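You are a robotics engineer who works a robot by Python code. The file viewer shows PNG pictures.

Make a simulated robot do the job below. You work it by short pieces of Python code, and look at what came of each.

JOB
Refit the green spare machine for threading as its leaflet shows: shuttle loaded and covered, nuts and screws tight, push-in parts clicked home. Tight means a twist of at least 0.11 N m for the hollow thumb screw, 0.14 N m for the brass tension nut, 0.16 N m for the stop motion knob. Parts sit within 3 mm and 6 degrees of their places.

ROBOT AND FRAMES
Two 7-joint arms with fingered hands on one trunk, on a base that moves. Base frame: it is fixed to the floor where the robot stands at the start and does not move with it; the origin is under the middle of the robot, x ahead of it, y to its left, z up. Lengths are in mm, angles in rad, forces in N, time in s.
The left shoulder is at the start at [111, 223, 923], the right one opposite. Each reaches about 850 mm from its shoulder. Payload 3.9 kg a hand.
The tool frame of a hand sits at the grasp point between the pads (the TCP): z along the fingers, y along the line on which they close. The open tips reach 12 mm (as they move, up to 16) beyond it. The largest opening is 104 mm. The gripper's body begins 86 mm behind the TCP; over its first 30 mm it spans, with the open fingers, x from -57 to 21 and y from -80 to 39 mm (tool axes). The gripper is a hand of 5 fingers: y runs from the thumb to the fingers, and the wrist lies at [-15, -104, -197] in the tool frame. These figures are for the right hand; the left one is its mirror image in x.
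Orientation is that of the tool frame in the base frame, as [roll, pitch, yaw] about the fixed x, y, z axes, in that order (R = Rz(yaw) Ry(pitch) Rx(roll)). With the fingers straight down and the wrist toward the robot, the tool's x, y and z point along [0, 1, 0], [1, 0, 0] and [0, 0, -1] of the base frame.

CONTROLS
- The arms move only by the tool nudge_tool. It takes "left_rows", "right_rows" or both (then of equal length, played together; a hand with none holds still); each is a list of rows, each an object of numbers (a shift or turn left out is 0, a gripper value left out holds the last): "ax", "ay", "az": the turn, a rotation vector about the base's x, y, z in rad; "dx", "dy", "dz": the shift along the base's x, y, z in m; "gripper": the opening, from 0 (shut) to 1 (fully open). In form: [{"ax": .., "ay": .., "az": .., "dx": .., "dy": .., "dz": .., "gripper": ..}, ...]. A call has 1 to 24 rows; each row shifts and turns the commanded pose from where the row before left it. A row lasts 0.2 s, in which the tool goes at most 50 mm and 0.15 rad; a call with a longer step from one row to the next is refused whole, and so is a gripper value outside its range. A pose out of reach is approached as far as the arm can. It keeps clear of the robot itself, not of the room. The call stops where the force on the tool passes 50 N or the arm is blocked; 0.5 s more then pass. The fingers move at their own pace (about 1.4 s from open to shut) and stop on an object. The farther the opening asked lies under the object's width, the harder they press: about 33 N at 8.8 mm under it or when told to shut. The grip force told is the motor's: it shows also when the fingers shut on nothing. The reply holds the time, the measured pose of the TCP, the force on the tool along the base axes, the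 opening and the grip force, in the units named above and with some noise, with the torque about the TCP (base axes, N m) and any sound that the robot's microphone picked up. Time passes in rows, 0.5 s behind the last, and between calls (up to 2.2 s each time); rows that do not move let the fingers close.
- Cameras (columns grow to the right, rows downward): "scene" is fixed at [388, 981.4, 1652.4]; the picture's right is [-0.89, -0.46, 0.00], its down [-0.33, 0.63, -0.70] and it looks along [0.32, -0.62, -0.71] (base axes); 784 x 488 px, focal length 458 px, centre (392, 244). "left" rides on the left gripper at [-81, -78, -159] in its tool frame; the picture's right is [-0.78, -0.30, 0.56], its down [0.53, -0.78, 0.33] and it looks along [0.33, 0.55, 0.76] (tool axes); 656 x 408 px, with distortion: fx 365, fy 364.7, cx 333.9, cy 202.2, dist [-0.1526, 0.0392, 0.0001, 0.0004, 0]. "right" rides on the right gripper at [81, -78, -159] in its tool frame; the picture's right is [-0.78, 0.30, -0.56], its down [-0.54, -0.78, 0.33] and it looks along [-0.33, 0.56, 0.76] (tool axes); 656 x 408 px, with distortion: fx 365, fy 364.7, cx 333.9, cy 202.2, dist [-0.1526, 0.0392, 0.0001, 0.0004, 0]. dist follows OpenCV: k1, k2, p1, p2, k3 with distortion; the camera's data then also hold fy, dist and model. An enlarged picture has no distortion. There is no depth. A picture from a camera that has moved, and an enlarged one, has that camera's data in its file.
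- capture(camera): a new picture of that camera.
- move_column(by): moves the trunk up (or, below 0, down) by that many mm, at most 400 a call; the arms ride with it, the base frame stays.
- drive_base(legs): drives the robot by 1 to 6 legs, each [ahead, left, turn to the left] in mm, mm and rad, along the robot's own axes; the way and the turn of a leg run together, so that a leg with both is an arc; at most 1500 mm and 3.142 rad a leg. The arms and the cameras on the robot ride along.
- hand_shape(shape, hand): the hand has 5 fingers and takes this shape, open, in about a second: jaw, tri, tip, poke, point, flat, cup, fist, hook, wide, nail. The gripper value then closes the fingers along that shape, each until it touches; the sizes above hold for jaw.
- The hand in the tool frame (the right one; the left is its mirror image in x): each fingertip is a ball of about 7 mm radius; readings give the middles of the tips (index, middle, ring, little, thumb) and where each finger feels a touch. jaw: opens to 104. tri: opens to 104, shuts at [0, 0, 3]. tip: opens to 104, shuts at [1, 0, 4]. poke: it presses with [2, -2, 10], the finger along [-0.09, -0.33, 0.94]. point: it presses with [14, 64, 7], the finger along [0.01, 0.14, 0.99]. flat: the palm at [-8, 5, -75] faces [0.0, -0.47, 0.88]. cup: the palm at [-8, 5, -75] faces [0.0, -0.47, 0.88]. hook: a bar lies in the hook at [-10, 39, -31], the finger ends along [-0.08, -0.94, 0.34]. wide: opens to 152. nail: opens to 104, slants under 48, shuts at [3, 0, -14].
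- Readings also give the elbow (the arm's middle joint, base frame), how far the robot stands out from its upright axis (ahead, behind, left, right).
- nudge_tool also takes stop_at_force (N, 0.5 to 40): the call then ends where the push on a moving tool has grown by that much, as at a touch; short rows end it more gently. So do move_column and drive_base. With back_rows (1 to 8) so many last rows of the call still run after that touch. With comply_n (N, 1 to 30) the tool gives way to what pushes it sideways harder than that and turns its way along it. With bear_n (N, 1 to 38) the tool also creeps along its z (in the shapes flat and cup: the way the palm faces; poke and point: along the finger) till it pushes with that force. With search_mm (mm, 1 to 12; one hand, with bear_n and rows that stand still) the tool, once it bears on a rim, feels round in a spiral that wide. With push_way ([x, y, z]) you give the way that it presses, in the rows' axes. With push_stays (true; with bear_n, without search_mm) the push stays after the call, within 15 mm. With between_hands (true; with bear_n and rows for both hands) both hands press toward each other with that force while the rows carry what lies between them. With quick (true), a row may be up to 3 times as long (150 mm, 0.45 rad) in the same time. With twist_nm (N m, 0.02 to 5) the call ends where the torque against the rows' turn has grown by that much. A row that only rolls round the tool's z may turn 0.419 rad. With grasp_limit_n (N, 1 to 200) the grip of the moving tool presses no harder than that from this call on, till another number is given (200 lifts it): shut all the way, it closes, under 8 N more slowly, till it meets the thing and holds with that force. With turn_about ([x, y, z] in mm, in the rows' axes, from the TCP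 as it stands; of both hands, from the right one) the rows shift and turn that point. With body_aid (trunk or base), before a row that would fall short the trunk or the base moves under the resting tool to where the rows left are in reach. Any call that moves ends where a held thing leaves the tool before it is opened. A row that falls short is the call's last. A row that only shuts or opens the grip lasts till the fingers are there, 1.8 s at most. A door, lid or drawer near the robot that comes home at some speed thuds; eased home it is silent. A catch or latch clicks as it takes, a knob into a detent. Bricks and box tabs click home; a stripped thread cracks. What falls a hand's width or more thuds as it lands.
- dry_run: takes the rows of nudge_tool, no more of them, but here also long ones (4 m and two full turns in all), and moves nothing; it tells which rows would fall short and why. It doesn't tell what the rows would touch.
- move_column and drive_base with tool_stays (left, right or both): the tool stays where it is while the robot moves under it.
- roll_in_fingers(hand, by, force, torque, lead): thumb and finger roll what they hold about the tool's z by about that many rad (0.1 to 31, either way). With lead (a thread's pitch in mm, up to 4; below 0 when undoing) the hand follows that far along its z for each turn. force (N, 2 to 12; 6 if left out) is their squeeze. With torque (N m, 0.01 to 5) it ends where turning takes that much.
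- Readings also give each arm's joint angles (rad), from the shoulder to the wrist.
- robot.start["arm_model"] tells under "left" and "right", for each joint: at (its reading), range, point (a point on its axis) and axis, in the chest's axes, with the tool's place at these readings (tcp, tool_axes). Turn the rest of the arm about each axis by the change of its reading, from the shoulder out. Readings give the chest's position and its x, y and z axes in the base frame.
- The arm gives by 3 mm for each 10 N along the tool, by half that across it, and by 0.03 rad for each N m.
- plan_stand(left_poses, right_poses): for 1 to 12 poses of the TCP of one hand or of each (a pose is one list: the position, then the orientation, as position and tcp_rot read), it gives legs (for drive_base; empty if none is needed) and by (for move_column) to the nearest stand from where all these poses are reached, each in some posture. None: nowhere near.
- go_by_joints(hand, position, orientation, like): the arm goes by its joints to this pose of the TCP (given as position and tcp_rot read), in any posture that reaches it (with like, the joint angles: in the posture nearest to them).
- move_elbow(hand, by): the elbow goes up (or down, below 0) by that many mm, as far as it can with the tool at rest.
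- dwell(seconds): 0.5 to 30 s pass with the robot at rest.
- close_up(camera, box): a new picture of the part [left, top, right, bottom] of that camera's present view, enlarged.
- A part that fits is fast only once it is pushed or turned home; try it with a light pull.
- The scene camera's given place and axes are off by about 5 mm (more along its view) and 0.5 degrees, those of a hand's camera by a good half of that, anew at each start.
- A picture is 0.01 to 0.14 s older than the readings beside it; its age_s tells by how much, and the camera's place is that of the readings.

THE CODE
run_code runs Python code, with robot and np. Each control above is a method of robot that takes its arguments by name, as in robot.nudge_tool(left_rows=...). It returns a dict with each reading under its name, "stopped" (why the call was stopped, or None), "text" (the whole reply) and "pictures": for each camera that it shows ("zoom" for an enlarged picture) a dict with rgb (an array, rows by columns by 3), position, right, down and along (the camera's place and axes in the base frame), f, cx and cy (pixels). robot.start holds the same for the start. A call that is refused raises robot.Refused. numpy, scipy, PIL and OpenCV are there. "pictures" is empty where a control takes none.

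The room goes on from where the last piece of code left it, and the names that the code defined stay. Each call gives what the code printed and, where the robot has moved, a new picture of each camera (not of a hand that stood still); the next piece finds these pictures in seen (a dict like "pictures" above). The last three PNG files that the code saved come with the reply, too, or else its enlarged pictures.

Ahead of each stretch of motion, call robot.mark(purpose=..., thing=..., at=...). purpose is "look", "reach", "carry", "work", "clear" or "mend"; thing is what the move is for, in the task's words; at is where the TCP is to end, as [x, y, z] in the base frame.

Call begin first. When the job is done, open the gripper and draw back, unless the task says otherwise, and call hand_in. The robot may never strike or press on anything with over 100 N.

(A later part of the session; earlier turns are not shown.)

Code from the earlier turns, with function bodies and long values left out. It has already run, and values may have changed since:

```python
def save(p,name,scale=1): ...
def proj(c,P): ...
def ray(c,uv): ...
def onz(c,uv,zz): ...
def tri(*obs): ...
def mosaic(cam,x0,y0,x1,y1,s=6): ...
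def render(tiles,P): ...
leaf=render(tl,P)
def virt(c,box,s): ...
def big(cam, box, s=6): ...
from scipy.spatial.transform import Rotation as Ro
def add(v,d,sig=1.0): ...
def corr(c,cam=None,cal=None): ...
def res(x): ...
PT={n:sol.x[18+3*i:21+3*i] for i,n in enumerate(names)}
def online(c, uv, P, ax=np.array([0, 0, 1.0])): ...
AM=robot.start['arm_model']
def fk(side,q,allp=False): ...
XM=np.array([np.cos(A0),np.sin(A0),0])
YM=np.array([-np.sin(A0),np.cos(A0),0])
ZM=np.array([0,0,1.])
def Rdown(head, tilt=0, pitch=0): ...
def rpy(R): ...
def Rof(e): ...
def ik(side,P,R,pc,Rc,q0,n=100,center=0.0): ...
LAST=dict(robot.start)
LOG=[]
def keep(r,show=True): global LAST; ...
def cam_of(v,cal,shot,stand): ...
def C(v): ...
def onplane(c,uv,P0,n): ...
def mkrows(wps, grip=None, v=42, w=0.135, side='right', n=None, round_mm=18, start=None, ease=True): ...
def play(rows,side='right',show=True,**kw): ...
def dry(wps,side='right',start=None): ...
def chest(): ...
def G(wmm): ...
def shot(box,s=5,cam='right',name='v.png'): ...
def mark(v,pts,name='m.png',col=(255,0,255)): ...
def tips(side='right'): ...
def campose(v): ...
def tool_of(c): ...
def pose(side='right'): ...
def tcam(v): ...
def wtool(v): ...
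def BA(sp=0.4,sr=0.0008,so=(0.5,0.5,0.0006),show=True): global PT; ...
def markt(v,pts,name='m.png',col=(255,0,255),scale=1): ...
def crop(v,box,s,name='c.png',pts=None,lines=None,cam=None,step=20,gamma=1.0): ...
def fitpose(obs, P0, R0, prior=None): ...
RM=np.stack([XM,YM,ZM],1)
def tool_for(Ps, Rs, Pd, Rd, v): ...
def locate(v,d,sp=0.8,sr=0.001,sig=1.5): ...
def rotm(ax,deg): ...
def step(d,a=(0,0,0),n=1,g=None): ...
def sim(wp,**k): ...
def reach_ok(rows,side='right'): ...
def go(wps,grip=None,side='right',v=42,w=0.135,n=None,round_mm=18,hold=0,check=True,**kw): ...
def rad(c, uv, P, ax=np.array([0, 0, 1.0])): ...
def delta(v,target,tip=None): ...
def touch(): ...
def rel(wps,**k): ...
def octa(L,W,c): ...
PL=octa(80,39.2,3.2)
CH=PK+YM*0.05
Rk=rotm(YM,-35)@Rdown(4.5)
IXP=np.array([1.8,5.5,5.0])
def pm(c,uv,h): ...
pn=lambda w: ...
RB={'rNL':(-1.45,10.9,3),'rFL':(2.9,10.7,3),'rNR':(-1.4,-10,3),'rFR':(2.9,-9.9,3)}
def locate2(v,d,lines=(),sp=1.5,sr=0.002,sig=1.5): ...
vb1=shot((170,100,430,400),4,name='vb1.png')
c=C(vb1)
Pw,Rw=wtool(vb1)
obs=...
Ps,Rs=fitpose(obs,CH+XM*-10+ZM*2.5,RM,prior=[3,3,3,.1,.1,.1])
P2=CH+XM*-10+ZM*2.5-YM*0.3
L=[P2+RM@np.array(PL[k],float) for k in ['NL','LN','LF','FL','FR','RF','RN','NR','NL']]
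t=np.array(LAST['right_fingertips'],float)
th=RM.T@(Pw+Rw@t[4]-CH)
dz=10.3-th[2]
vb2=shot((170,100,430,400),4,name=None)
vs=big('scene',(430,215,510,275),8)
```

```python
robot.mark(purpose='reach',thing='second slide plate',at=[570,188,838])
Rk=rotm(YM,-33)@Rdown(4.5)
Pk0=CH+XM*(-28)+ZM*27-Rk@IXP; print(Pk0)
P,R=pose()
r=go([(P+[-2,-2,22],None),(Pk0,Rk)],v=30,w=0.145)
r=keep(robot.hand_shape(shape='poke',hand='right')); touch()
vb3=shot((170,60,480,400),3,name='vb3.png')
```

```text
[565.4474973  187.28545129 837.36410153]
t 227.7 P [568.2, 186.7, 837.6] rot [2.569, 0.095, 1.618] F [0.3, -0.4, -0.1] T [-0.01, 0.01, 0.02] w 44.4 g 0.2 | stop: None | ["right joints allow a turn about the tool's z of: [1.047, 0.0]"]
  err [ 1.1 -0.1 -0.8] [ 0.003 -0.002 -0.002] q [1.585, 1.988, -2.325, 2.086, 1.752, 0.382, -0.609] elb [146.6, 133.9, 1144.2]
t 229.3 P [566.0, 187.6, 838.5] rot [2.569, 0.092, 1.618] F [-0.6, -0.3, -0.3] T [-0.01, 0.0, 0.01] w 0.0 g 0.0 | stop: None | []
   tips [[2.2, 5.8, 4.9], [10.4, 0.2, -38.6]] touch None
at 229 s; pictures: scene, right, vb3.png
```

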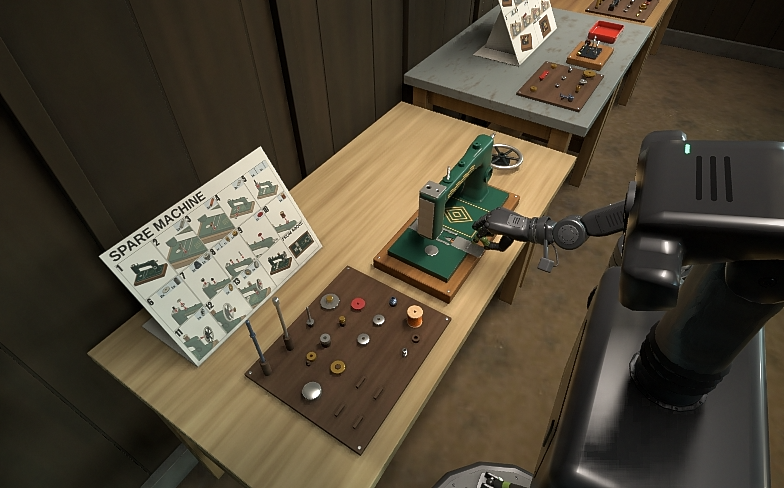

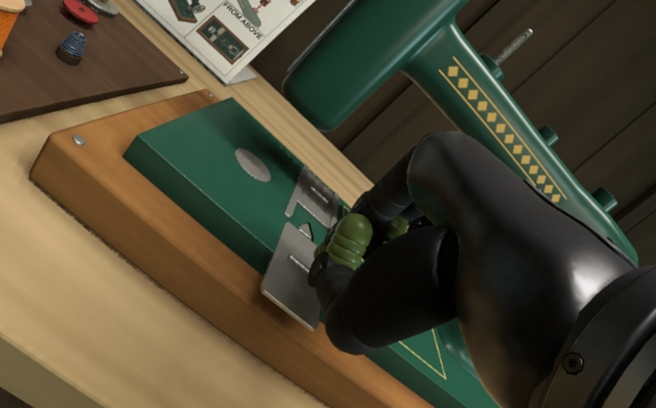

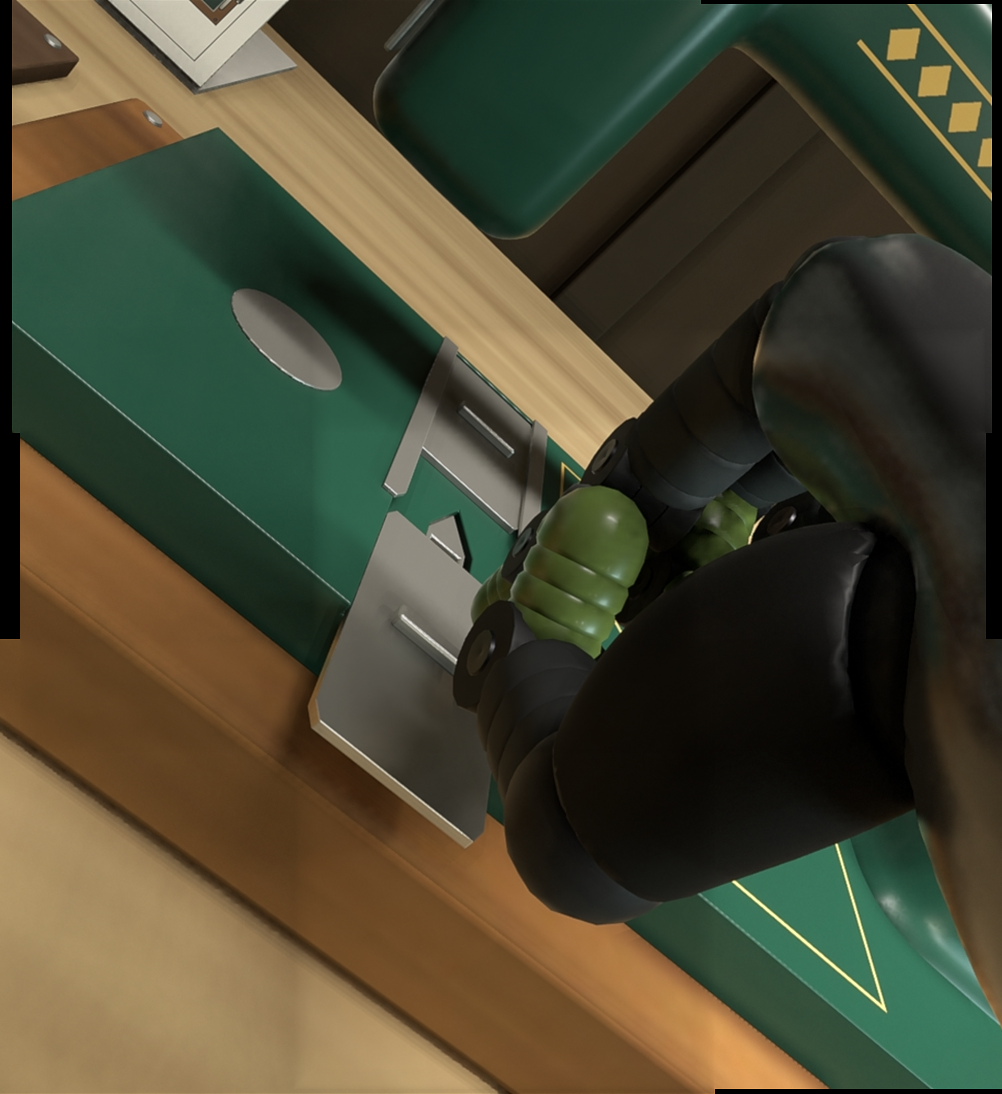

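```python
locate2(vb3,{'bbl':(219,128),'gfr':(885,1010),'sbl':(153,118),'tbr':(53,41),'npl':(287,339),'clt':(349,601)})
c=C(vb3)
print('rib',(RM.T@(onplane(c,(403,608),CH+ZM*5.5,ZM)-CH)).round(1),'NL',(RM.T@(onplane(c,(319,720),CH+ZM*2.5,ZM)-CH)).round(1),'first plate edge',(RM.T@(onplane(c,(470,485),CH+ZM*2.5,ZM)-CH)).round(1))
d=delta(vb3,CH+XM*(-21)+ZM*10.8-YM*0.3,IXP); print(d)
robot.mark(purpose='work',thing='second slide plate',at=[618,184,820])
r=play(step(d,n=2)); touch()
r=play(step(XM*8-ZM*1.9,n=2)+step(XM*28,n=6),stop_at_force=5); touch()
vb4=shot((170,60,480,400),3,name='vb4.png')
vs=big('scene',(430,215,510,275),8); save(vs,'vs.png')
```

```text
shot [ 0.5761  0.2244 -0.7378  0.0007 -0.001  -0.0001] res px [-1.7 -1.3 -0.7  0.2 -0.1  0.1  0.2  0.9  1.  -1.2  0.9  1.1]
rib [-10.3   9.9   5.5] NL [-51.7  17.1   2.5] first plate edge [70.7 -0.1  2.5]
[  6.54260074  -0.66027563 -16.35407012]
t 230.2 P [575.0, 185.9, 821.1] rot [2.569, 0.092, 1.618] F [0.0, 0.1, -1.0] T [0.0, 0.03, 0.03] w 0.0 g 0.0 | stop: None | ["right joints allow a turn about the tool's z of: [1.047, -4.363]"]
   tips [[2.3, 0.3, 2.9], [6.5, -3.0, -41.6]] touch None
t 231.6 P [583.2, 184.6, 820.6] rot [2.569, 0.092, 1.618] F [-0.2, -0.3, 0.6] T [-0.01, 0.02, 0.01] w 0.0 g 0.1 | stop: stopped in row 4 (right hand): the force on the tool changed by as much as was asked; the commanded pose now lies on the row's line, as far along as the tool got | ["right joints allow a turn about the tool's z of: [1.047, -4.538]", "stopped in row 4 (right hand): the force on the tool changed by as much as was asked; the commanded pose now lies on the row's line, as far along as the tool got"]
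   tips [[2.1, 2.4, 2.8], [6.5, -3.0, -41.6]] touch [[3.5, -2.1, 8.3], None, None, None, None]
at 232 s; pictures: scene, right, vb4.png, vs.png
```

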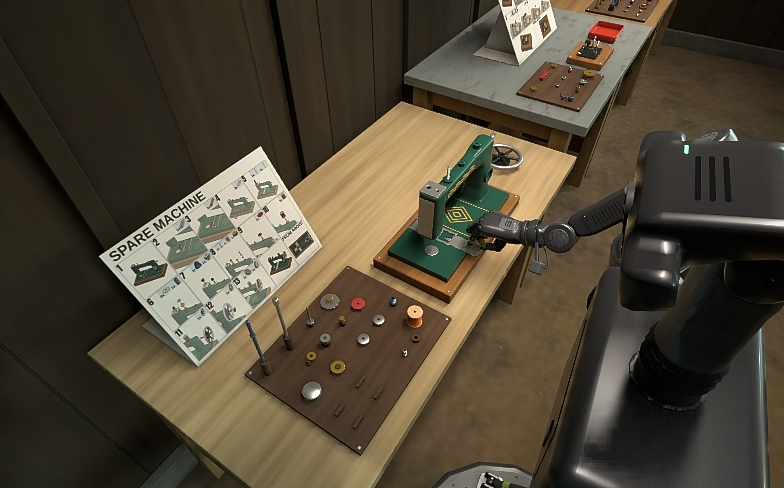

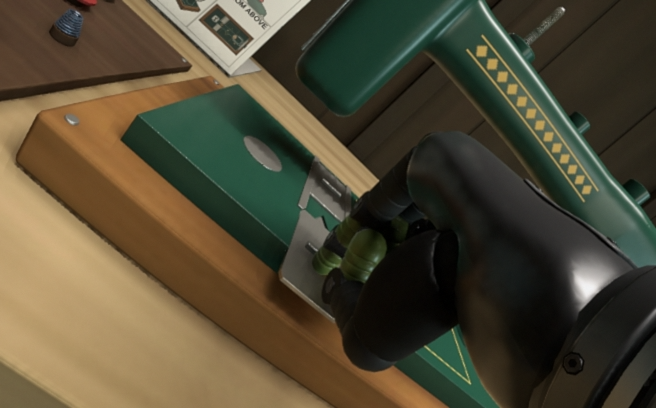

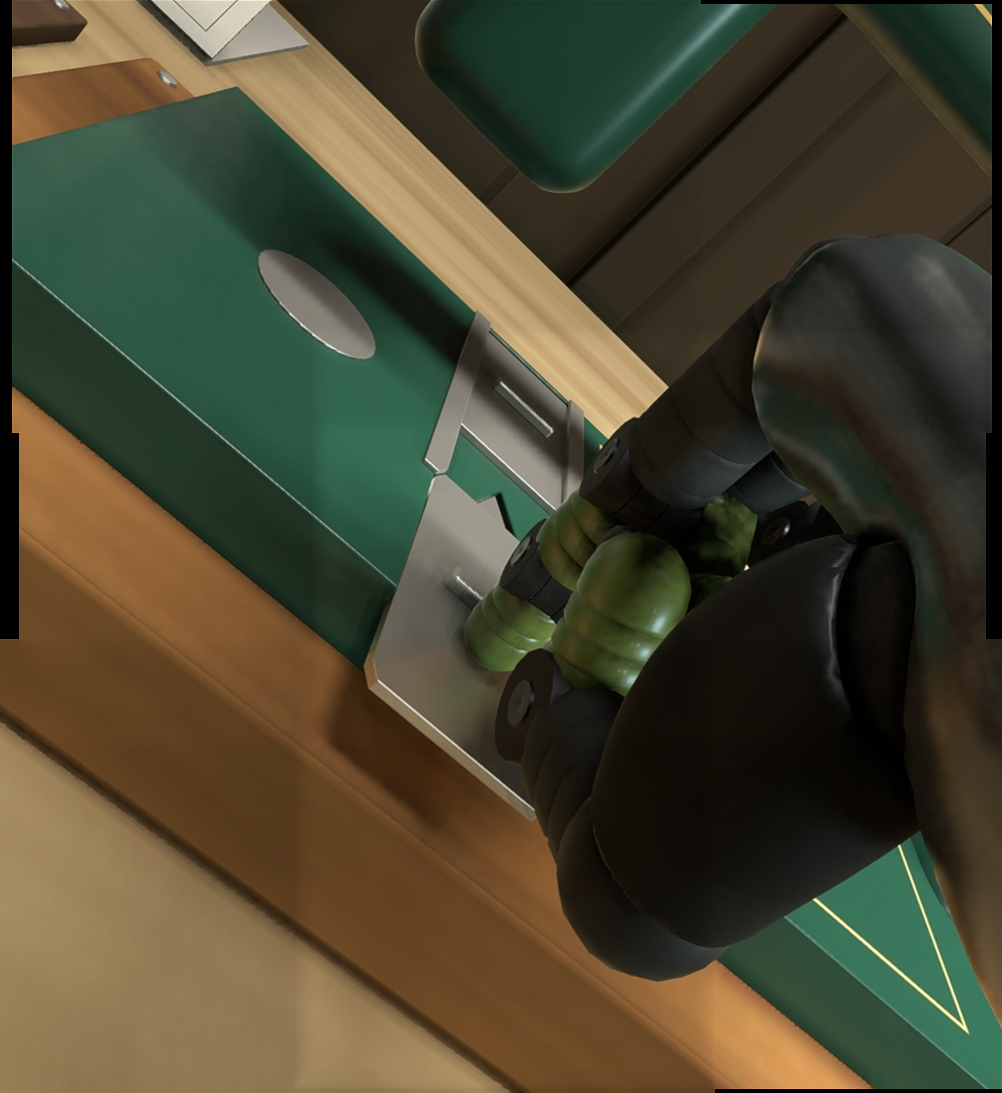

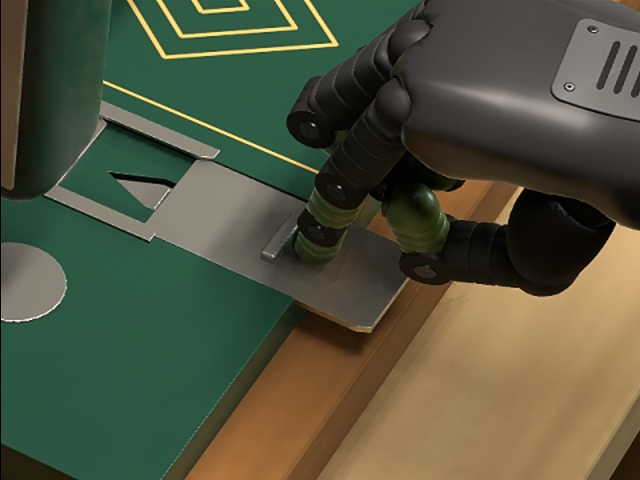

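```python
vz=shot((285,180,360,240),10,name='vz.png')
vs2=big('scene',(438,225,468,250),20); save(vs2,'vs2.png')
print(LOG[-1]['text'])
```

```text
clock: 231.6
left_position: [599.5, 1055.3, 1183.4]
left_tcp_rot: [-3.14, 0.002, 1.569]
left_wrist_force: [0.3, -0.1, 0.0]
left_ft_torque: [-0.03, -0.02, -0.02]
left_grip_width: 103.8
left_gripper_force: 0.1
left_shape: jaw
left_fingertips: [[-6.6, 57.7, 2.4], [10.9, 58.6, 4.1], [27.6, 59.1, 0.4], [42.6, 57.0, -19.1], [0.0, -59.1, 2.5]]
left_joint angles: [0.347, 1.806, 0.354, 2.011, 1.77, -1.47, 0.513]
left_elbow: [264.4, 1202.9, 1236.9]
right_position: [583.2, 184.6, 820.6]
right_tcp_rot: [2.569, 0.092, 1.618]
right_wrist_force: [-0.2, -0.3, 0.6]
right_ft_torque: [-0.01, 0.02, 0.01]
right_grip_width: 0.0
right_gripper_force: 0.1
right_shape: poke
right_fingertips: [[2.1, 2.4, 2.8], [-9.3, -4.6, -47.1], [-24.4, -5.9, -54.5], [-37.2, -9.1, -62.2], [6.5, -3.0, -41.6]]
right_touch: [[3.5, -2.1, 8.3], -, -, -, -]
right_joint angles: [1.417, 1.838, -2.262, 2.021, 1.789, 0.532, -0.56]
right_elbow: [195.4, 117.9, 1156.5]
right joints allow a turn about the tool's z of: [1.047, -4.538]
trunk travel left (down, up): [-266.0, 125.0]
robot x, y, heading: [242.5, 664.2, -0.003]
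stands out: [432.0, 386.0, 613.0, 608.0]
chest position: [225.8, 662.5, 1153.1]
chest axes: [[0.9985, -0.0028, -0.054], [0.0029, 1.0, 0.0001], [0.054, -0.0002, 0.9985]]
stopped in row 4 (right hand): the force on the tool changed by as much as was asked; the commanded pose now lies on the row's line, as far along as the tool got
at 232 s; pictures: vz.png, vs2.png
```

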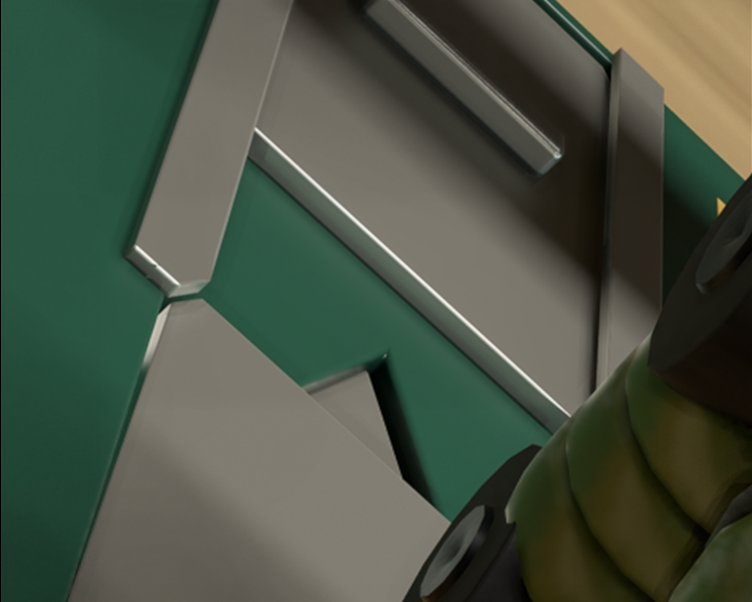

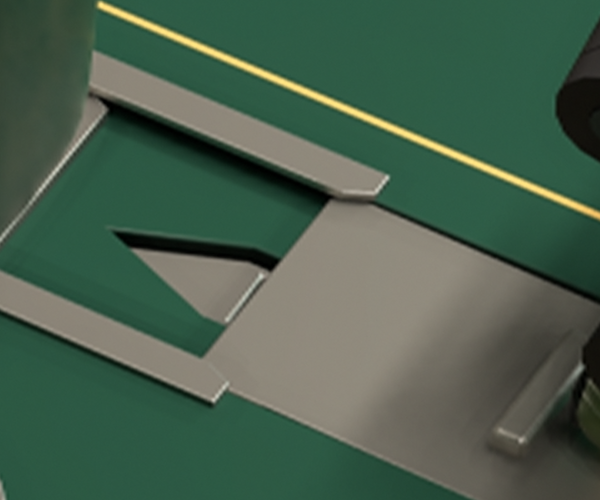

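```python
r=play(step(XM*30,n=6)+step(XM*12,n=4),stop_at_force=5); touch()
vb5=shot((200,100,480,400),4,name='vb5.png')
vs=big('scene',(430,215,510,275),8); save(vs,'vs.png')
```

```text
t 233.9 P [622.8, 180.6, 821.3] rot [2.571, 0.091, 1.621] F [-3.0, 1.1, 1.6] T [0.02, 0.02, 0.02] w 0.0 g 0.0 | stop: None | ["right joints allow a turn about the tool's z of: [0.873, -4.538]"]
   tips [[2.5, -2.9, 1.9], [5.3, -4.2, -40.9]] touch [[4.9, -2.2, 8.8], None, None, None, None]
at 234 s; pictures: scene, right, vb5.png, vs.png
```

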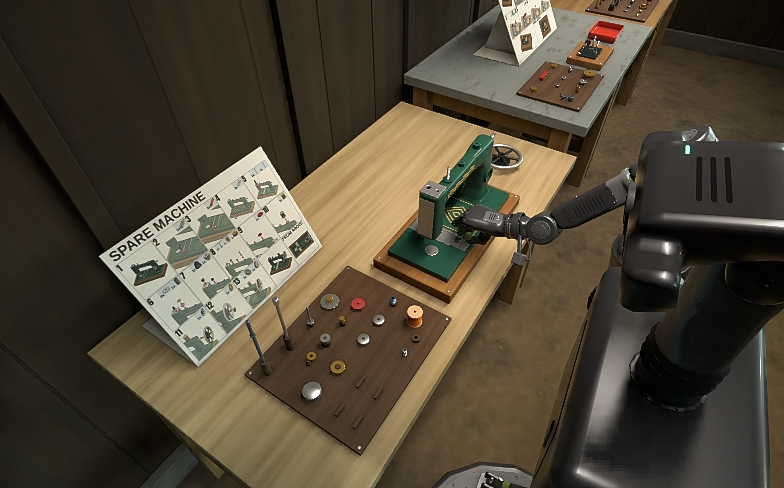

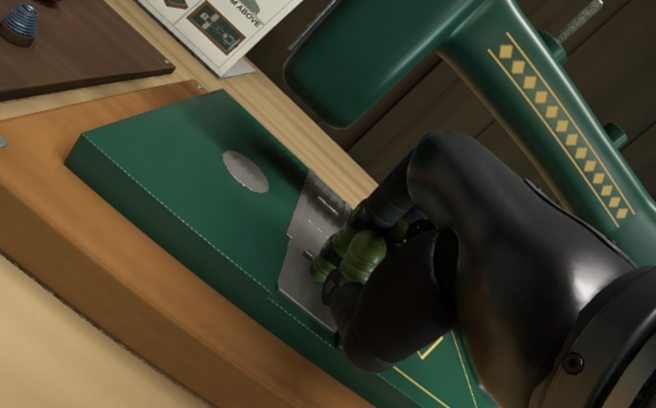

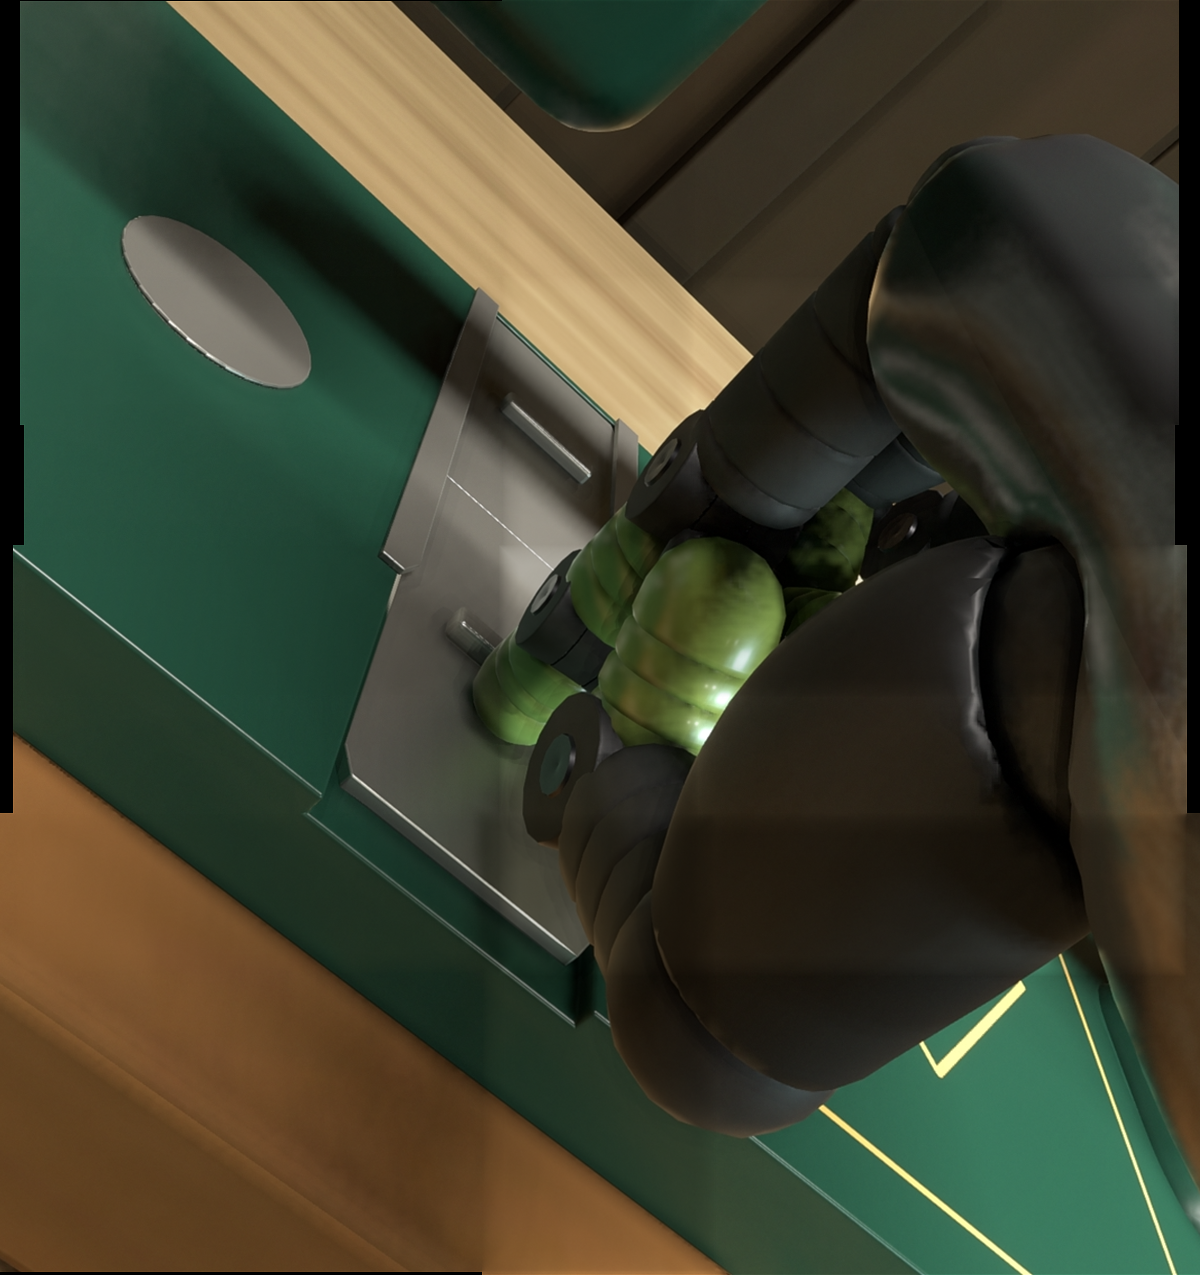

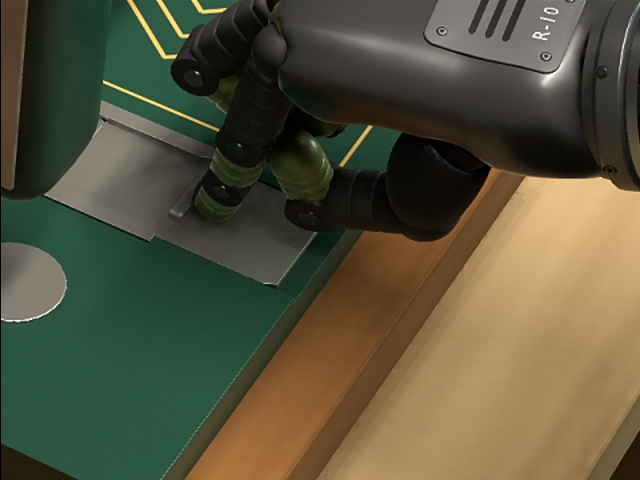

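```python
im=leaf if isinstance(leaf,np.ndarray) else leaf['rgb']
print(im.shape); save(im,'leafv.png')
vsT=big('scene',(230,270,440,440),6); save(vsT,'vsT.png')
```

```text
(1500, 2100, 3)
at 234 s; pictures: vsT.png
```

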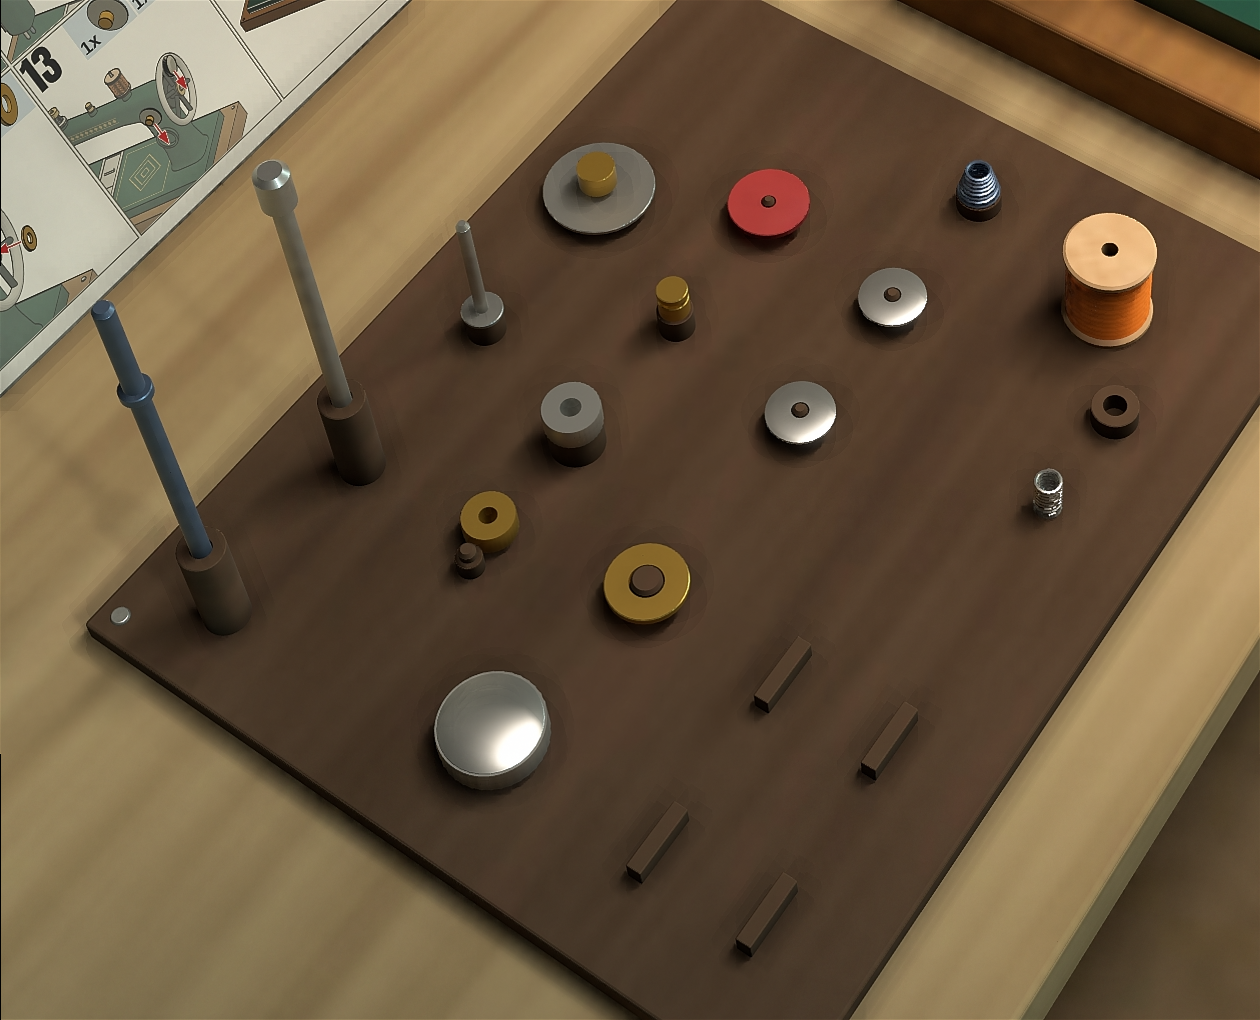

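```python
from PIL import Image
Image.fromarray(im).resize((1680,1200),Image.LANCZOS).save('leaf_small.png')
```

```text
at 234 s; pictures: leaf_small.png
```

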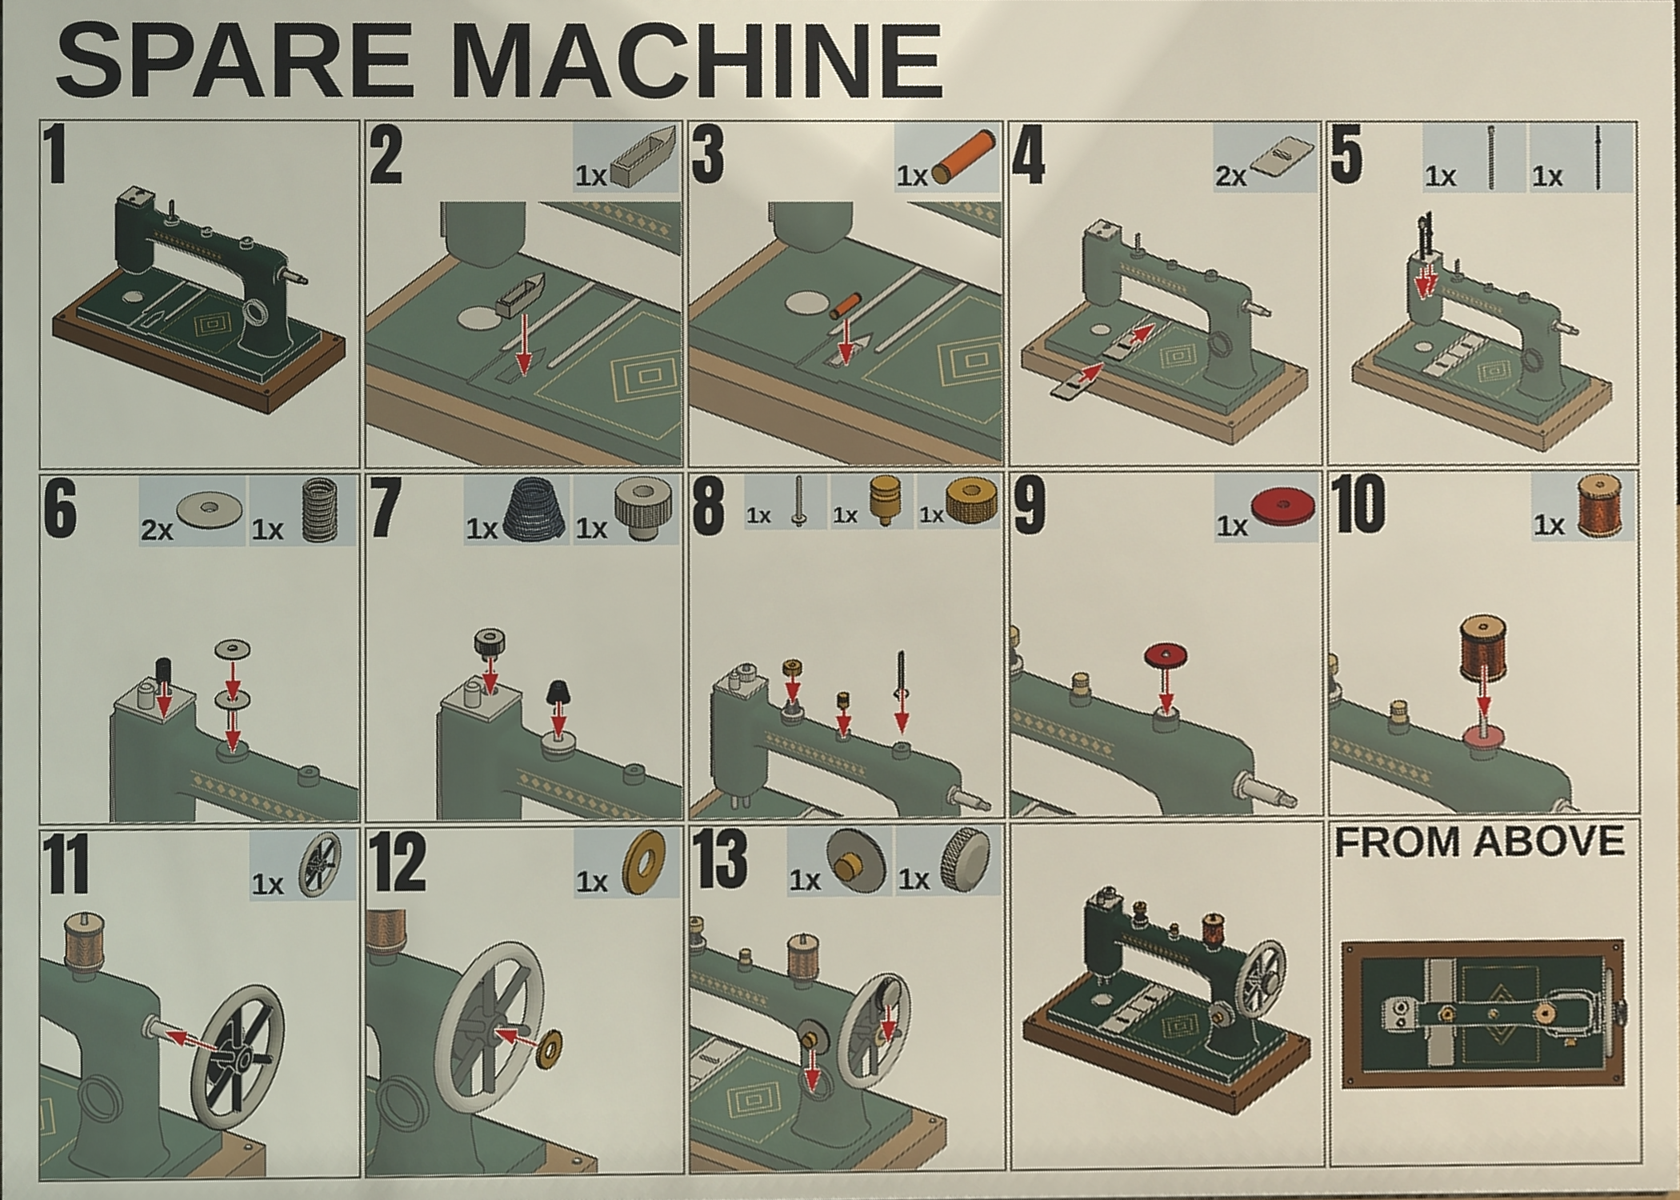

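```python
lo,hi=np.array(AM['right']['range']).T
rng=np.random.default_rng(0)
def sols(P,R,dc=(0,0,0),n=24,side='right',yaw=0):
    pc,Rc=chest(); pc=pc+np.array(dc); Rc=rotm([0,0,1],yaw)@Rc; out={}
    lo,hi=np.array(AM[side]['range']).T
    for i in range(n):
        q0=lo+(hi-lo)*(0.15+0.7*rng.random(7))
        q,e1,e2,el=ik(side,P,R,pc,Rc,q0,n=60,center=0.25)
        if e1<1 and e2<0.01:
            m=np.minimum(q-lo,hi-q).min(); key=(int(np.sign(q[2])),int(np.sign(q[5])),int(np.sign(q[4])))
            if key not in out or m>out[key][0]: out[key]=(m,q,el)
    return out
def show(P,R,**k):
    o=sols(P,R,**k)
    for key,(m,q,el) in sorted(o.items()):
        if key[0]<0 or k.get('side')=='left': print('    ',key,'margin %.2f'%m,q.round(2),el.round())
    if not o: print('     none')
import time; t0=time.time()
for h in (0,45,85):
    print('heading',h)
    for P in [(834,612,940),(834,612,1000),(661,243,1188),(661,243,1015)]:
        print('  ',P); show(P,Rdown(h),n=16)
print(time.time()-t0)
```

```text
heading 0
   (834, 612, 940)
     (-1, -1, 1) margin 0.45 [ 1.22  0.27 -1.02  1.48  0.58 -1.56  0.91] [ 563.  365. 1037.]
     (-1, 1, -1) margin 0.76 [ 1.74  0.36 -1.79  1.48 -2.07  1.16 -1.86] [ 576.  340. 1185.]
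     (-1, 1, 1) margin 0.02 [ 0.84 -0.32 -0.14  1.48  2.84  1.67 -2.98] [498. 544. 949.]
   (834, 612, 1000)
     (-1, -1, 1) margin 0.58 [ 1.6   0.36 -1.4   1.47  0.96 -1.43  1.1 ] [ 577.  339. 1149.]
     (-1, 1, -1) margin 0.76 [ 1.85  0.36 -1.76  1.47 -1.95  1.21 -1.92] [ 570.  340. 1218.]
   (661, 243, 1188)
     (-1, -1, 1) margin 0.29 [ 1.83  1.32 -1.02  1.78  1.49 -1.71  0.42] [ 357.  124. 1183.]
   (661, 243, 1015)
     (-1, -1, 1) margin 0.47 [ 1.17  1.57 -0.92  2.04  1.36 -1.18  0.51] [ 284.  109. 1155.]
     (-1, 1, -1) margin 0.43 [ 0.13  1.92 -0.11  2.04 -1.61  0.81 -2.58] [ 275.  128. 1262.]
heading 45
   (834, 612, 940)
     (-1, -1, 1) margin 0.87 [ 1.64  0.47 -1.65  1.36  1.52 -0.87  0.13] [ 565.  306. 1156.]
   (834, 612, 1000)
     (-1, -1, 1) margin 0.77 [ 1.45  0.41 -1.14  1.35  1.28 -1.24  0.08] [ 568.  321. 1108.]
     (-1, 1, -1) margin 0.02 [ 2.24  0.19 -2.55  1.35 -0.41  0.46  2.75] [ 537.  385. 1326.]
   (661, 243, 1188)
     (-1, -1, 1) margin 0.27 [ 1.77  1.26 -0.97  1.48  1.88 -1.74 -0.41] [ 376.  130. 1180.]
   (661, 243, 1015)
     (-1, -1, 1) margin 0.65 [ 0.68  1.4  -0.31  1.73  1.81 -1.36 -0.54] [ 315.  115. 1113.]
     (-1, 1, -1) margin 0.44 [ 1.39  1.5  -1.13  1.73 -1.21  1.23  2.56] [ 305.  111. 1151.]
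heading 85
   (834, 612, 940)
     (-1, -1, 1) margin 0.60 [ 1.35  0.26 -0.99  0.94  1.56 -1.41 -0.93] [ 576.  370. 1077.]
     (-1, 1, -1) margin 0.72 [ 1.55  0.32 -1.46  0.94 -1.16  1.2   2.17] [ 580.  351. 1130.]
   (834, 612, 1000)
     (-1, -1, 1) margin 0.53 [ 1.46  0.25 -0.99  0.92  1.61 -1.48 -0.88] [ 583.  371. 1111.]
     (-1, 1, -1) margin 0.72 [ 1.7   0.32 -1.58  0.92 -1.01  1.23  2.19] [ 580.  352. 1178.]
   (661, 243, 1188)
     (-1, 1, -1) margin 0.06 [ 2.06  1.11 -1.44  1.13 -0.92  1.95  2.01] [ 410.  152. 1225.]
   (661, 243, 1015)
     (-1, -1, 1) margin 0.28 [ 1.23  1.24 -0.84  1.41  2.02 -1.73 -1.23] [ 379.  131. 1118.]
     (-1, 1, -1) margin 0.39 [ 1.58  1.3  -1.32  1.41 -0.99  1.62  1.85] [ 370.  126. 1152.]
6.723057746887207
at 234 s; pictures: none, as the robot has not moved
```

```python
sc=seen['scene']; 
cs=C(vsT)
def sc_ray_z(uv,z): 
    # uv in the plain scene picture
    u=(np.array(uv)+0.5-np.array([230,270]))*6-0.5
    return onz(cs,u,z)
print('leaflet foot',sc_ray_z((195,365),760).round(),sc_ray_z((323,250),760).round())
for z in (900,950,1000): print(z,sc_ray_z((99,256),z).round(),sc_ray_z((261,147),z).round())
P,R=pose()
W1=[(P+[-8,0,14],None),([582,186,852],None)]
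W2=[([580,250,985],rotm(YM,-12)@Rdown(10)),([650,385,1040],Rdown(15)),([800,585,1005],None),(PT['bar1']+[0,0,28],None)]
pc,Rc=chest(); q=LAST['right_joint angles']
def sim2(wps,start,q,every=2,**k):
    pc,Rc=chest(); P,R=start
    for i,row in enumerate(mkrows(wps,start=start,**k)):
        P=P+1000*np.array([row['dx'],row['dy'],row['dz']]); R=Ro.from_rotvec([row['ax'],row['ay'],row['az']]).as_matrix()@R
        q,e1,e2,el=ik('right',P,R,pc,Rc,q)
        if i%every==0: print(P.round(),q.round(2),round(e1,1),el.round())
    return (P,R),q
s1,q1=sim2(W1,(P,R),q); s2,q2=sim2(W2,s1,q1)
dry(W1+W2)
```

```text
leaflet foot [995. 738. 760.] [938. 328. 760.]
900 [1284.  674.  900.] [1232.  174.  900.]
950 [1224.  694.  950.] [1175.  228.  950.]
1000 [1164.  714. 1000.] [1118.  282. 1000.]
[614. 182. 829.] [ 1.43  1.78 -2.19  1.99  1.91  0.47 -0.63] 0.0 [ 209.  113. 1151.]
[582. 186. 852.] [ 1.42  1.93 -2.15  2.1   1.87  0.41 -0.65] 0.0 [ 164.  124. 1161.]
[582. 193. 866.] [ 1.37  1.95 -2.04  2.15  2.05  0.33 -0.79] 0.0 [ 158.  127. 1170.]
[581. 224. 931.] [ 0.71  2.06 -1.26  2.32  2.83  0.23 -1.26] 0.0 [ 184.  139. 1265.]
[589. 267. 991.] [ 0.2   2.39 -0.68  2.36  2.84  0.1  -0.83] 0.0 [ 244.  204. 1382.]
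[ 623.  333. 1019.] [-0.03  2.55 -0.33  2.32  2.84  0.02 -0.5 ] 9.9 [ 304.  247. 1417.]
[ 661.  399. 1037.] [-0.17  2.55  0.06  2.2   1.83 -0.3   0.68] 0.0 [ 343.  254. 1413.]
[ 708.  463. 1026.] [-0.45  2.55  0.41  2.08  1.58 -0.47  1.01] 0.0 [ 412.  259. 1385.]
[ 756.  526. 1015.] [-0.8   2.55  0.82  1.89  1.45 -0.73  1.07] 0.0 [ 483.  264. 1325.]
[ 804.  586. 1000.] [-1.13  2.55  1.21  1.66  1.32 -0.97  1.02] 46.9 [ 527.  268. 1252.]
[834. 612. 974.] [-1.13  2.55  1.16  1.54  1.32 -0.89  1.03] 110.0 [ 527.  268. 1251.]
right hand would fall short: row 8, 9, 10 (row 8: joint 2, 5 at its end (1 is at the shoulder); short by 7.0 mm and 0.017 rad; another posture of the arm reaches the last pose; with body_aid the robot looks for a place from which the rows are in reach)
right fingertips at the last pose, as now bent (base frame): [[835.0, 614.0, 971.0], [837.0, 602.0, 1020.0], [838.0, 586.0, 1028.0], [839.0, 574.0, 1035.0], [833.0, 617.0, 1014.0]]
at 234 s; pictures: scene
```

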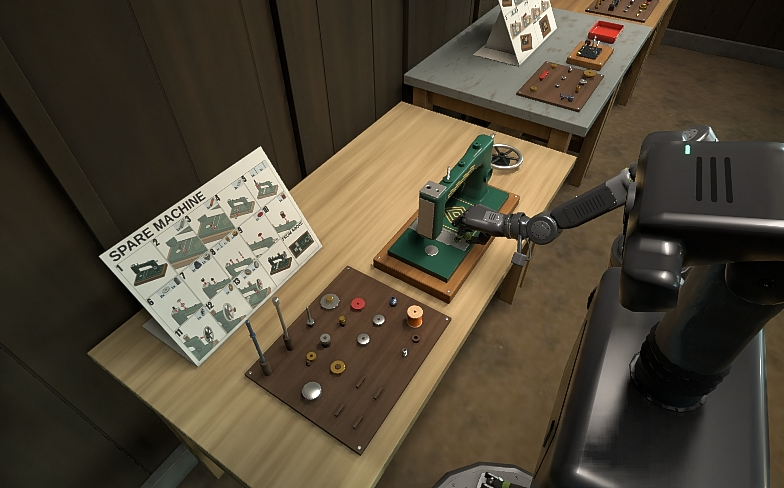

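```python
def jpath(qa,qb,n=10):
    pc,Rc=chest(); out=[]
    for t in np.linspace(0,1,n+1):
        qq=np.array(qa)*(1-t)+np.array(qb)*t; p,T=fk('right',qq); out.append((pc+Rc@p,Rc@T,qq))
    return out
def prj(J):
    for P_,R_,qq in J: print(P_.round(),'z',R_[:,2].round(2),'y',R_[:,1].round(2),qq.round(2))
Ph=PT['bar1']+[0,0,28]
o=sols(Ph,Rdown(15)); qh=o[(-1,-1,1)][1]; print(qh)
prj(jpath(q1,qh))
o=sols([600,300,1040],Rdown(15)); qm=o[(-1,-1,1)][1]; print(qm)
prj(jpath(q1,qm))
```

```text
[ 1.8566553   0.40233321 -1.86034657  1.48165185  1.27707208 -0.97152375  0.97046759]
[582. 186. 852.] z [ 0.54 -0.05 -0.84] y [0.84 0.09 0.54] [ 1.42  1.93 -2.15  2.1   1.87  0.41 -0.65]
[624. 233. 845.] z [ 0.48  0.11 -0.87] y [0.85 0.17 0.5 ] [ 1.46  1.78 -2.12  2.04  1.81  0.27 -0.48]
[660. 279. 843.] z [ 0.39  0.22 -0.89] y [0.86 0.24 0.44] [ 1.51  1.62 -2.09  1.98  1.75  0.13 -0.32]
[691. 323. 844.] z [ 0.29  0.28 -0.92] y [0.87 0.32 0.37] [ 1.55  1.47 -2.06  1.91  1.69 -0.01 -0.16]
[719. 365. 850.] z [ 0.18  0.3  -0.94] y [0.88 0.38 0.29] [ 1.59  1.32 -2.03  1.85  1.63 -0.14  0.  ]
[745. 405. 860.] z [ 0.09  0.28 -0.96] y [0.88 0.43 0.21] [ 1.64  1.17 -2.01  1.79  1.57 -0.28  0.16]
[769. 444. 874.] z [ 0.02  0.24 -0.97] y [0.89 0.45 0.13] [ 1.68  1.01 -1.98  1.73  1.51 -0.42  0.32]
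[791. 484. 893.] z [-0.03  0.18 -0.98] y [0.9  0.44 0.06] [ 1.72  0.86 -1.95  1.67  1.46 -0.56  0.49]
[810. 525. 916.] z [-0.04  0.11 -0.99] y [0.92 0.4  0.01] [ 1.77  0.71 -1.92  1.61  1.4  -0.7   0.65]
[825. 568. 944.] z [-0.03  0.05 -1.  ] y [ 0.94  0.34 -0.01] [ 1.81  0.55 -1.89  1.54  1.34 -0.83  0.81]
[834. 612. 974.] z [ 0. -0. -1.] y [ 0.97  0.26 -0.  ] [ 1.86  0.4  -1.86  1.48  1.28 -0.97  0.97]
[ 1.06061437  1.70682988 -0.73431671  2.2441428   1.589572   -1.13046547  0.35379973]
[582. 186. 852.] z [ 0.54 -0.05 -0.84] y [0.84 0.09 0.54] [ 1.42  1.93 -2.15  2.1   1.87  0.41 -0.65]
[601. 212. 872.] z [ 0.51  0.05 -0.86] y [0.85 0.14 0.51] [ 1.38  1.91 -2.01  2.11  1.84  0.25 -0.55]
[614. 236. 892.] z [ 0.46  0.13 -0.88] y [0.86 0.2  0.48] [ 1.35  1.88 -1.87  2.13  1.81  0.1  -0.45]
[622. 258. 911.] z [ 0.4   0.18 -0.9 ] y [0.87 0.25 0.43] [ 1.31  1.86 -1.73  2.14  1.79 -0.05 -0.35]
[625. 276. 930.] z [ 0.33  0.2  -0.92] y [0.88 0.3  0.37] [ 1.27  1.84 -1.58  2.16  1.76 -0.21 -0.25]
[625. 290. 948.] z [ 0.25  0.2  -0.95] y [0.89 0.34 0.31] [ 1.24  1.82 -1.44  2.17  1.73 -0.36 -0.15]
[623. 300. 965.] z [ 0.18  0.19 -0.97] y [0.9  0.36 0.24] [ 1.2   1.8  -1.3   2.19  1.7  -0.52 -0.05]
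[619. 305. 983.] z [ 0.12  0.15 -0.98] y [0.91 0.37 0.17] [ 1.17  1.77 -1.16  2.2   1.67 -0.67  0.05]
[ 613.  307. 1001.] z [ 0.07  0.1  -0.99] y [0.93 0.36 0.1 ] [ 1.13  1.75 -1.02  2.22  1.65 -0.82  0.15]
[ 607.  305. 1020.] z [ 0.03  0.05 -1.  ] y [0.95 0.32 0.05] [ 1.1   1.73 -0.88  2.23  1.62 -0.98  0.25]
[ 600.  300. 1040.] z [ 0. -0. -1.] y [ 0.97  0.26 -0.  ] [ 1.06  1.71 -0.73  2.24  1.59 -1.13  0.35]
at 234 s; pictures: none, as the robot has not moved
```

```python
def Rzy(z,y):
    z=np.array(z,float); z/=np.linalg.norm(z); y=np.array(y,float); y-=z*(y@z); y/=np.linalg.norm(y); return np.stack([np.cross(y,z),y,z],1)
for lat in (0.22,0.3,0.38):
    W2=[([578,235,885],Rzy([.44,lat*0.7,-.88],[.86,.2,.48])),([585,300,925],Rzy([.27,lat,-.92],[.88,.3,.33])),([665,400,960],Rzy([.1,lat*0.8,-.96],[.9,.38,.15])),([790,560,990],Rdown(17)),(Ph,Rdown(15))]
    print('lat',lat); s2,q2=sim2(W2,s1,q1,every=2)
    dry(W1+W2+[(PT['bar1']+[0,0,70],None),([760,450,1150],None),([661,243,1188],None),([661,243,1015],Rdown(45))])
```

```text
lat 0.22
[581. 196. 858.] [ 1.42  1.95 -2.12  2.11  1.82  0.33 -0.59] 0.0 [ 158.  126. 1162.]
[579. 242. 889.] [ 1.11  1.95 -1.74  2.17  1.3   0.18  0.09] 0.0 [ 172.  125. 1199.]
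[592. 306. 926.] [ 0.58  1.95 -1.08  2.28  1.26  0.01  0.37] 0.0 [ 219.  126. 1247.]
[637. 365. 948.] [ 0.74  1.64 -0.87  2.27  1.26 -0.54  0.46] 0.0 [ 269.  109. 1165.]
[685. 425. 965.] [ 0.89  1.21 -0.76  2.18  1.16 -1.06  0.54] 0.0 [ 368.  135. 1077.]
[732. 486. 976.] [ 1.08  0.87 -0.85  2.03  1.   -1.36  0.63] 0.0 [ 462.  197. 1048.]
[780. 547. 987.] [ 1.24  0.58 -0.96  1.79  0.9  -1.5   0.67] 0.0 [ 530.  270. 1057.]
[824. 601. 978.] [ 1.3   0.38 -1.02  1.54  0.81 -1.47  0.67] 0.0 [ 562.  330. 1064.]
every row is in reach
right fingertips at the last pose, as now bent (base frame): [[661.0, 243.0, 1011.0], [668.0, 234.0, 1060.0], [678.0, 220.0, 1068.0], [685.0, 210.0, 1075.0], [658.0, 244.0, 1054.0]]
lat 0.3
[581. 194. 858.] [ 1.43  1.95 -2.13  2.11  1.79  0.33 -0.56] 0.0 [ 158.  126. 1161.]
[579. 234. 884.] [ 1.15  1.94 -1.8   2.12  1.08  0.24  0.32] 0.0 [ 171.  125. 1194.]
[588. 298. 923.] [ 0.54  1.96 -1.11  2.22  0.76  0.17  0.88] 0.0 [ 220.  127. 1251.]
[633. 359. 946.] [-0.05  1.99 -0.36  2.25  0.79 -0.04  1.1 ] 0.0 [ 295.  135. 1277.]
[681. 421. 964.] [-0.47  2.21  0.17  2.17  0.96 -0.17  1.22] 0.0 [ 380.  176. 1314.]
[730. 483. 976.] [-0.65  2.5   0.43  2.04  1.12 -0.3   1.33] 0.0 [ 450.  247. 1344.]
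[779. 546. 987.] [-0.99  2.55  0.96  1.8   1.35 -0.75  1.04] 0.0 [ 512.  266. 1282.]
[824. 600. 978.] [-1.13  2.55  1.16  1.58  1.32 -0.9   1.02] 86.0 [ 527.  268. 1251.]
right hand would fall short: row 11, 12, 13, 14 (row 11: joint 1, 2 at its end (1 is at the shoulder); short by 23.0 mm and 0.017 rad; another posture of the arm reaches the last pose; with body_aid the robot looks for a place from which the rows are in reach)
right fingertips at the last pose, as now bent (base frame): [[661.0, 243.0, 1011.0], [669.0, 234.0, 1060.0], [678.0, 220.0, 1069.0], [685.0, 210.0, 1076.0], [658.0, 244.0, 1054.0]]
lat 0.38
[581. 193. 857.] [ 1.44  1.95 -2.13  2.1   1.77  0.33 -0.53] 0.0 [ 158.  126. 1161.]
[579. 228. 880.] [ 1.14  1.93 -1.82  2.09  1.03  0.29  0.38] 0.0 [ 174.  124. 1193.]
[585. 290. 918.] [ 0.64  1.94 -1.24  2.17  0.64  0.26  1.  ] 0.0 [ 213.  125. 1239.]
[628. 353. 944.] [ 0.02  1.97 -0.47  2.22  0.52  0.06  1.36] 0.0 [ 284.  131. 1269.]
[677. 416. 963.] [-0.44  2.21  0.09  2.16  0.66 -0.06  1.52] 0.0 [ 375.  175. 1316.]
[727. 480. 975.] [-0.61  2.55  0.33  2.05  0.93 -0.19  1.56] 0.1 [ 447.  258. 1357.]
[778. 544. 987.] [-0.97  2.55  0.93  1.81  1.36 -0.72  1.05] 0.0 [ 509.  266. 1287.]
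[824. 600. 978.] [-1.13  2.55  1.16  1.58  1.32 -0.9   1.02] 85.4 [ 527.  268. 1251.]
right hand would fall short: row 11, 12, 13, 14 (row 11: joint 1, 2 at its end (1 is at the shoulder); short by 15.0 mm and 0.017 rad; another posture of the arm reaches the last pose; with body_aid the robot looks for a place from which the rows are in reach)
right fingertips at the last pose, as now bent (base frame): [[661.0, 243.0, 1011.0], [668.0, 234.0, 1060.0], [678.0, 221.0, 1069.0], [685.0, 211.0, 1076.0], [658.0, 245.0, 1054.0]]
at 234 s; pictures: scene
```

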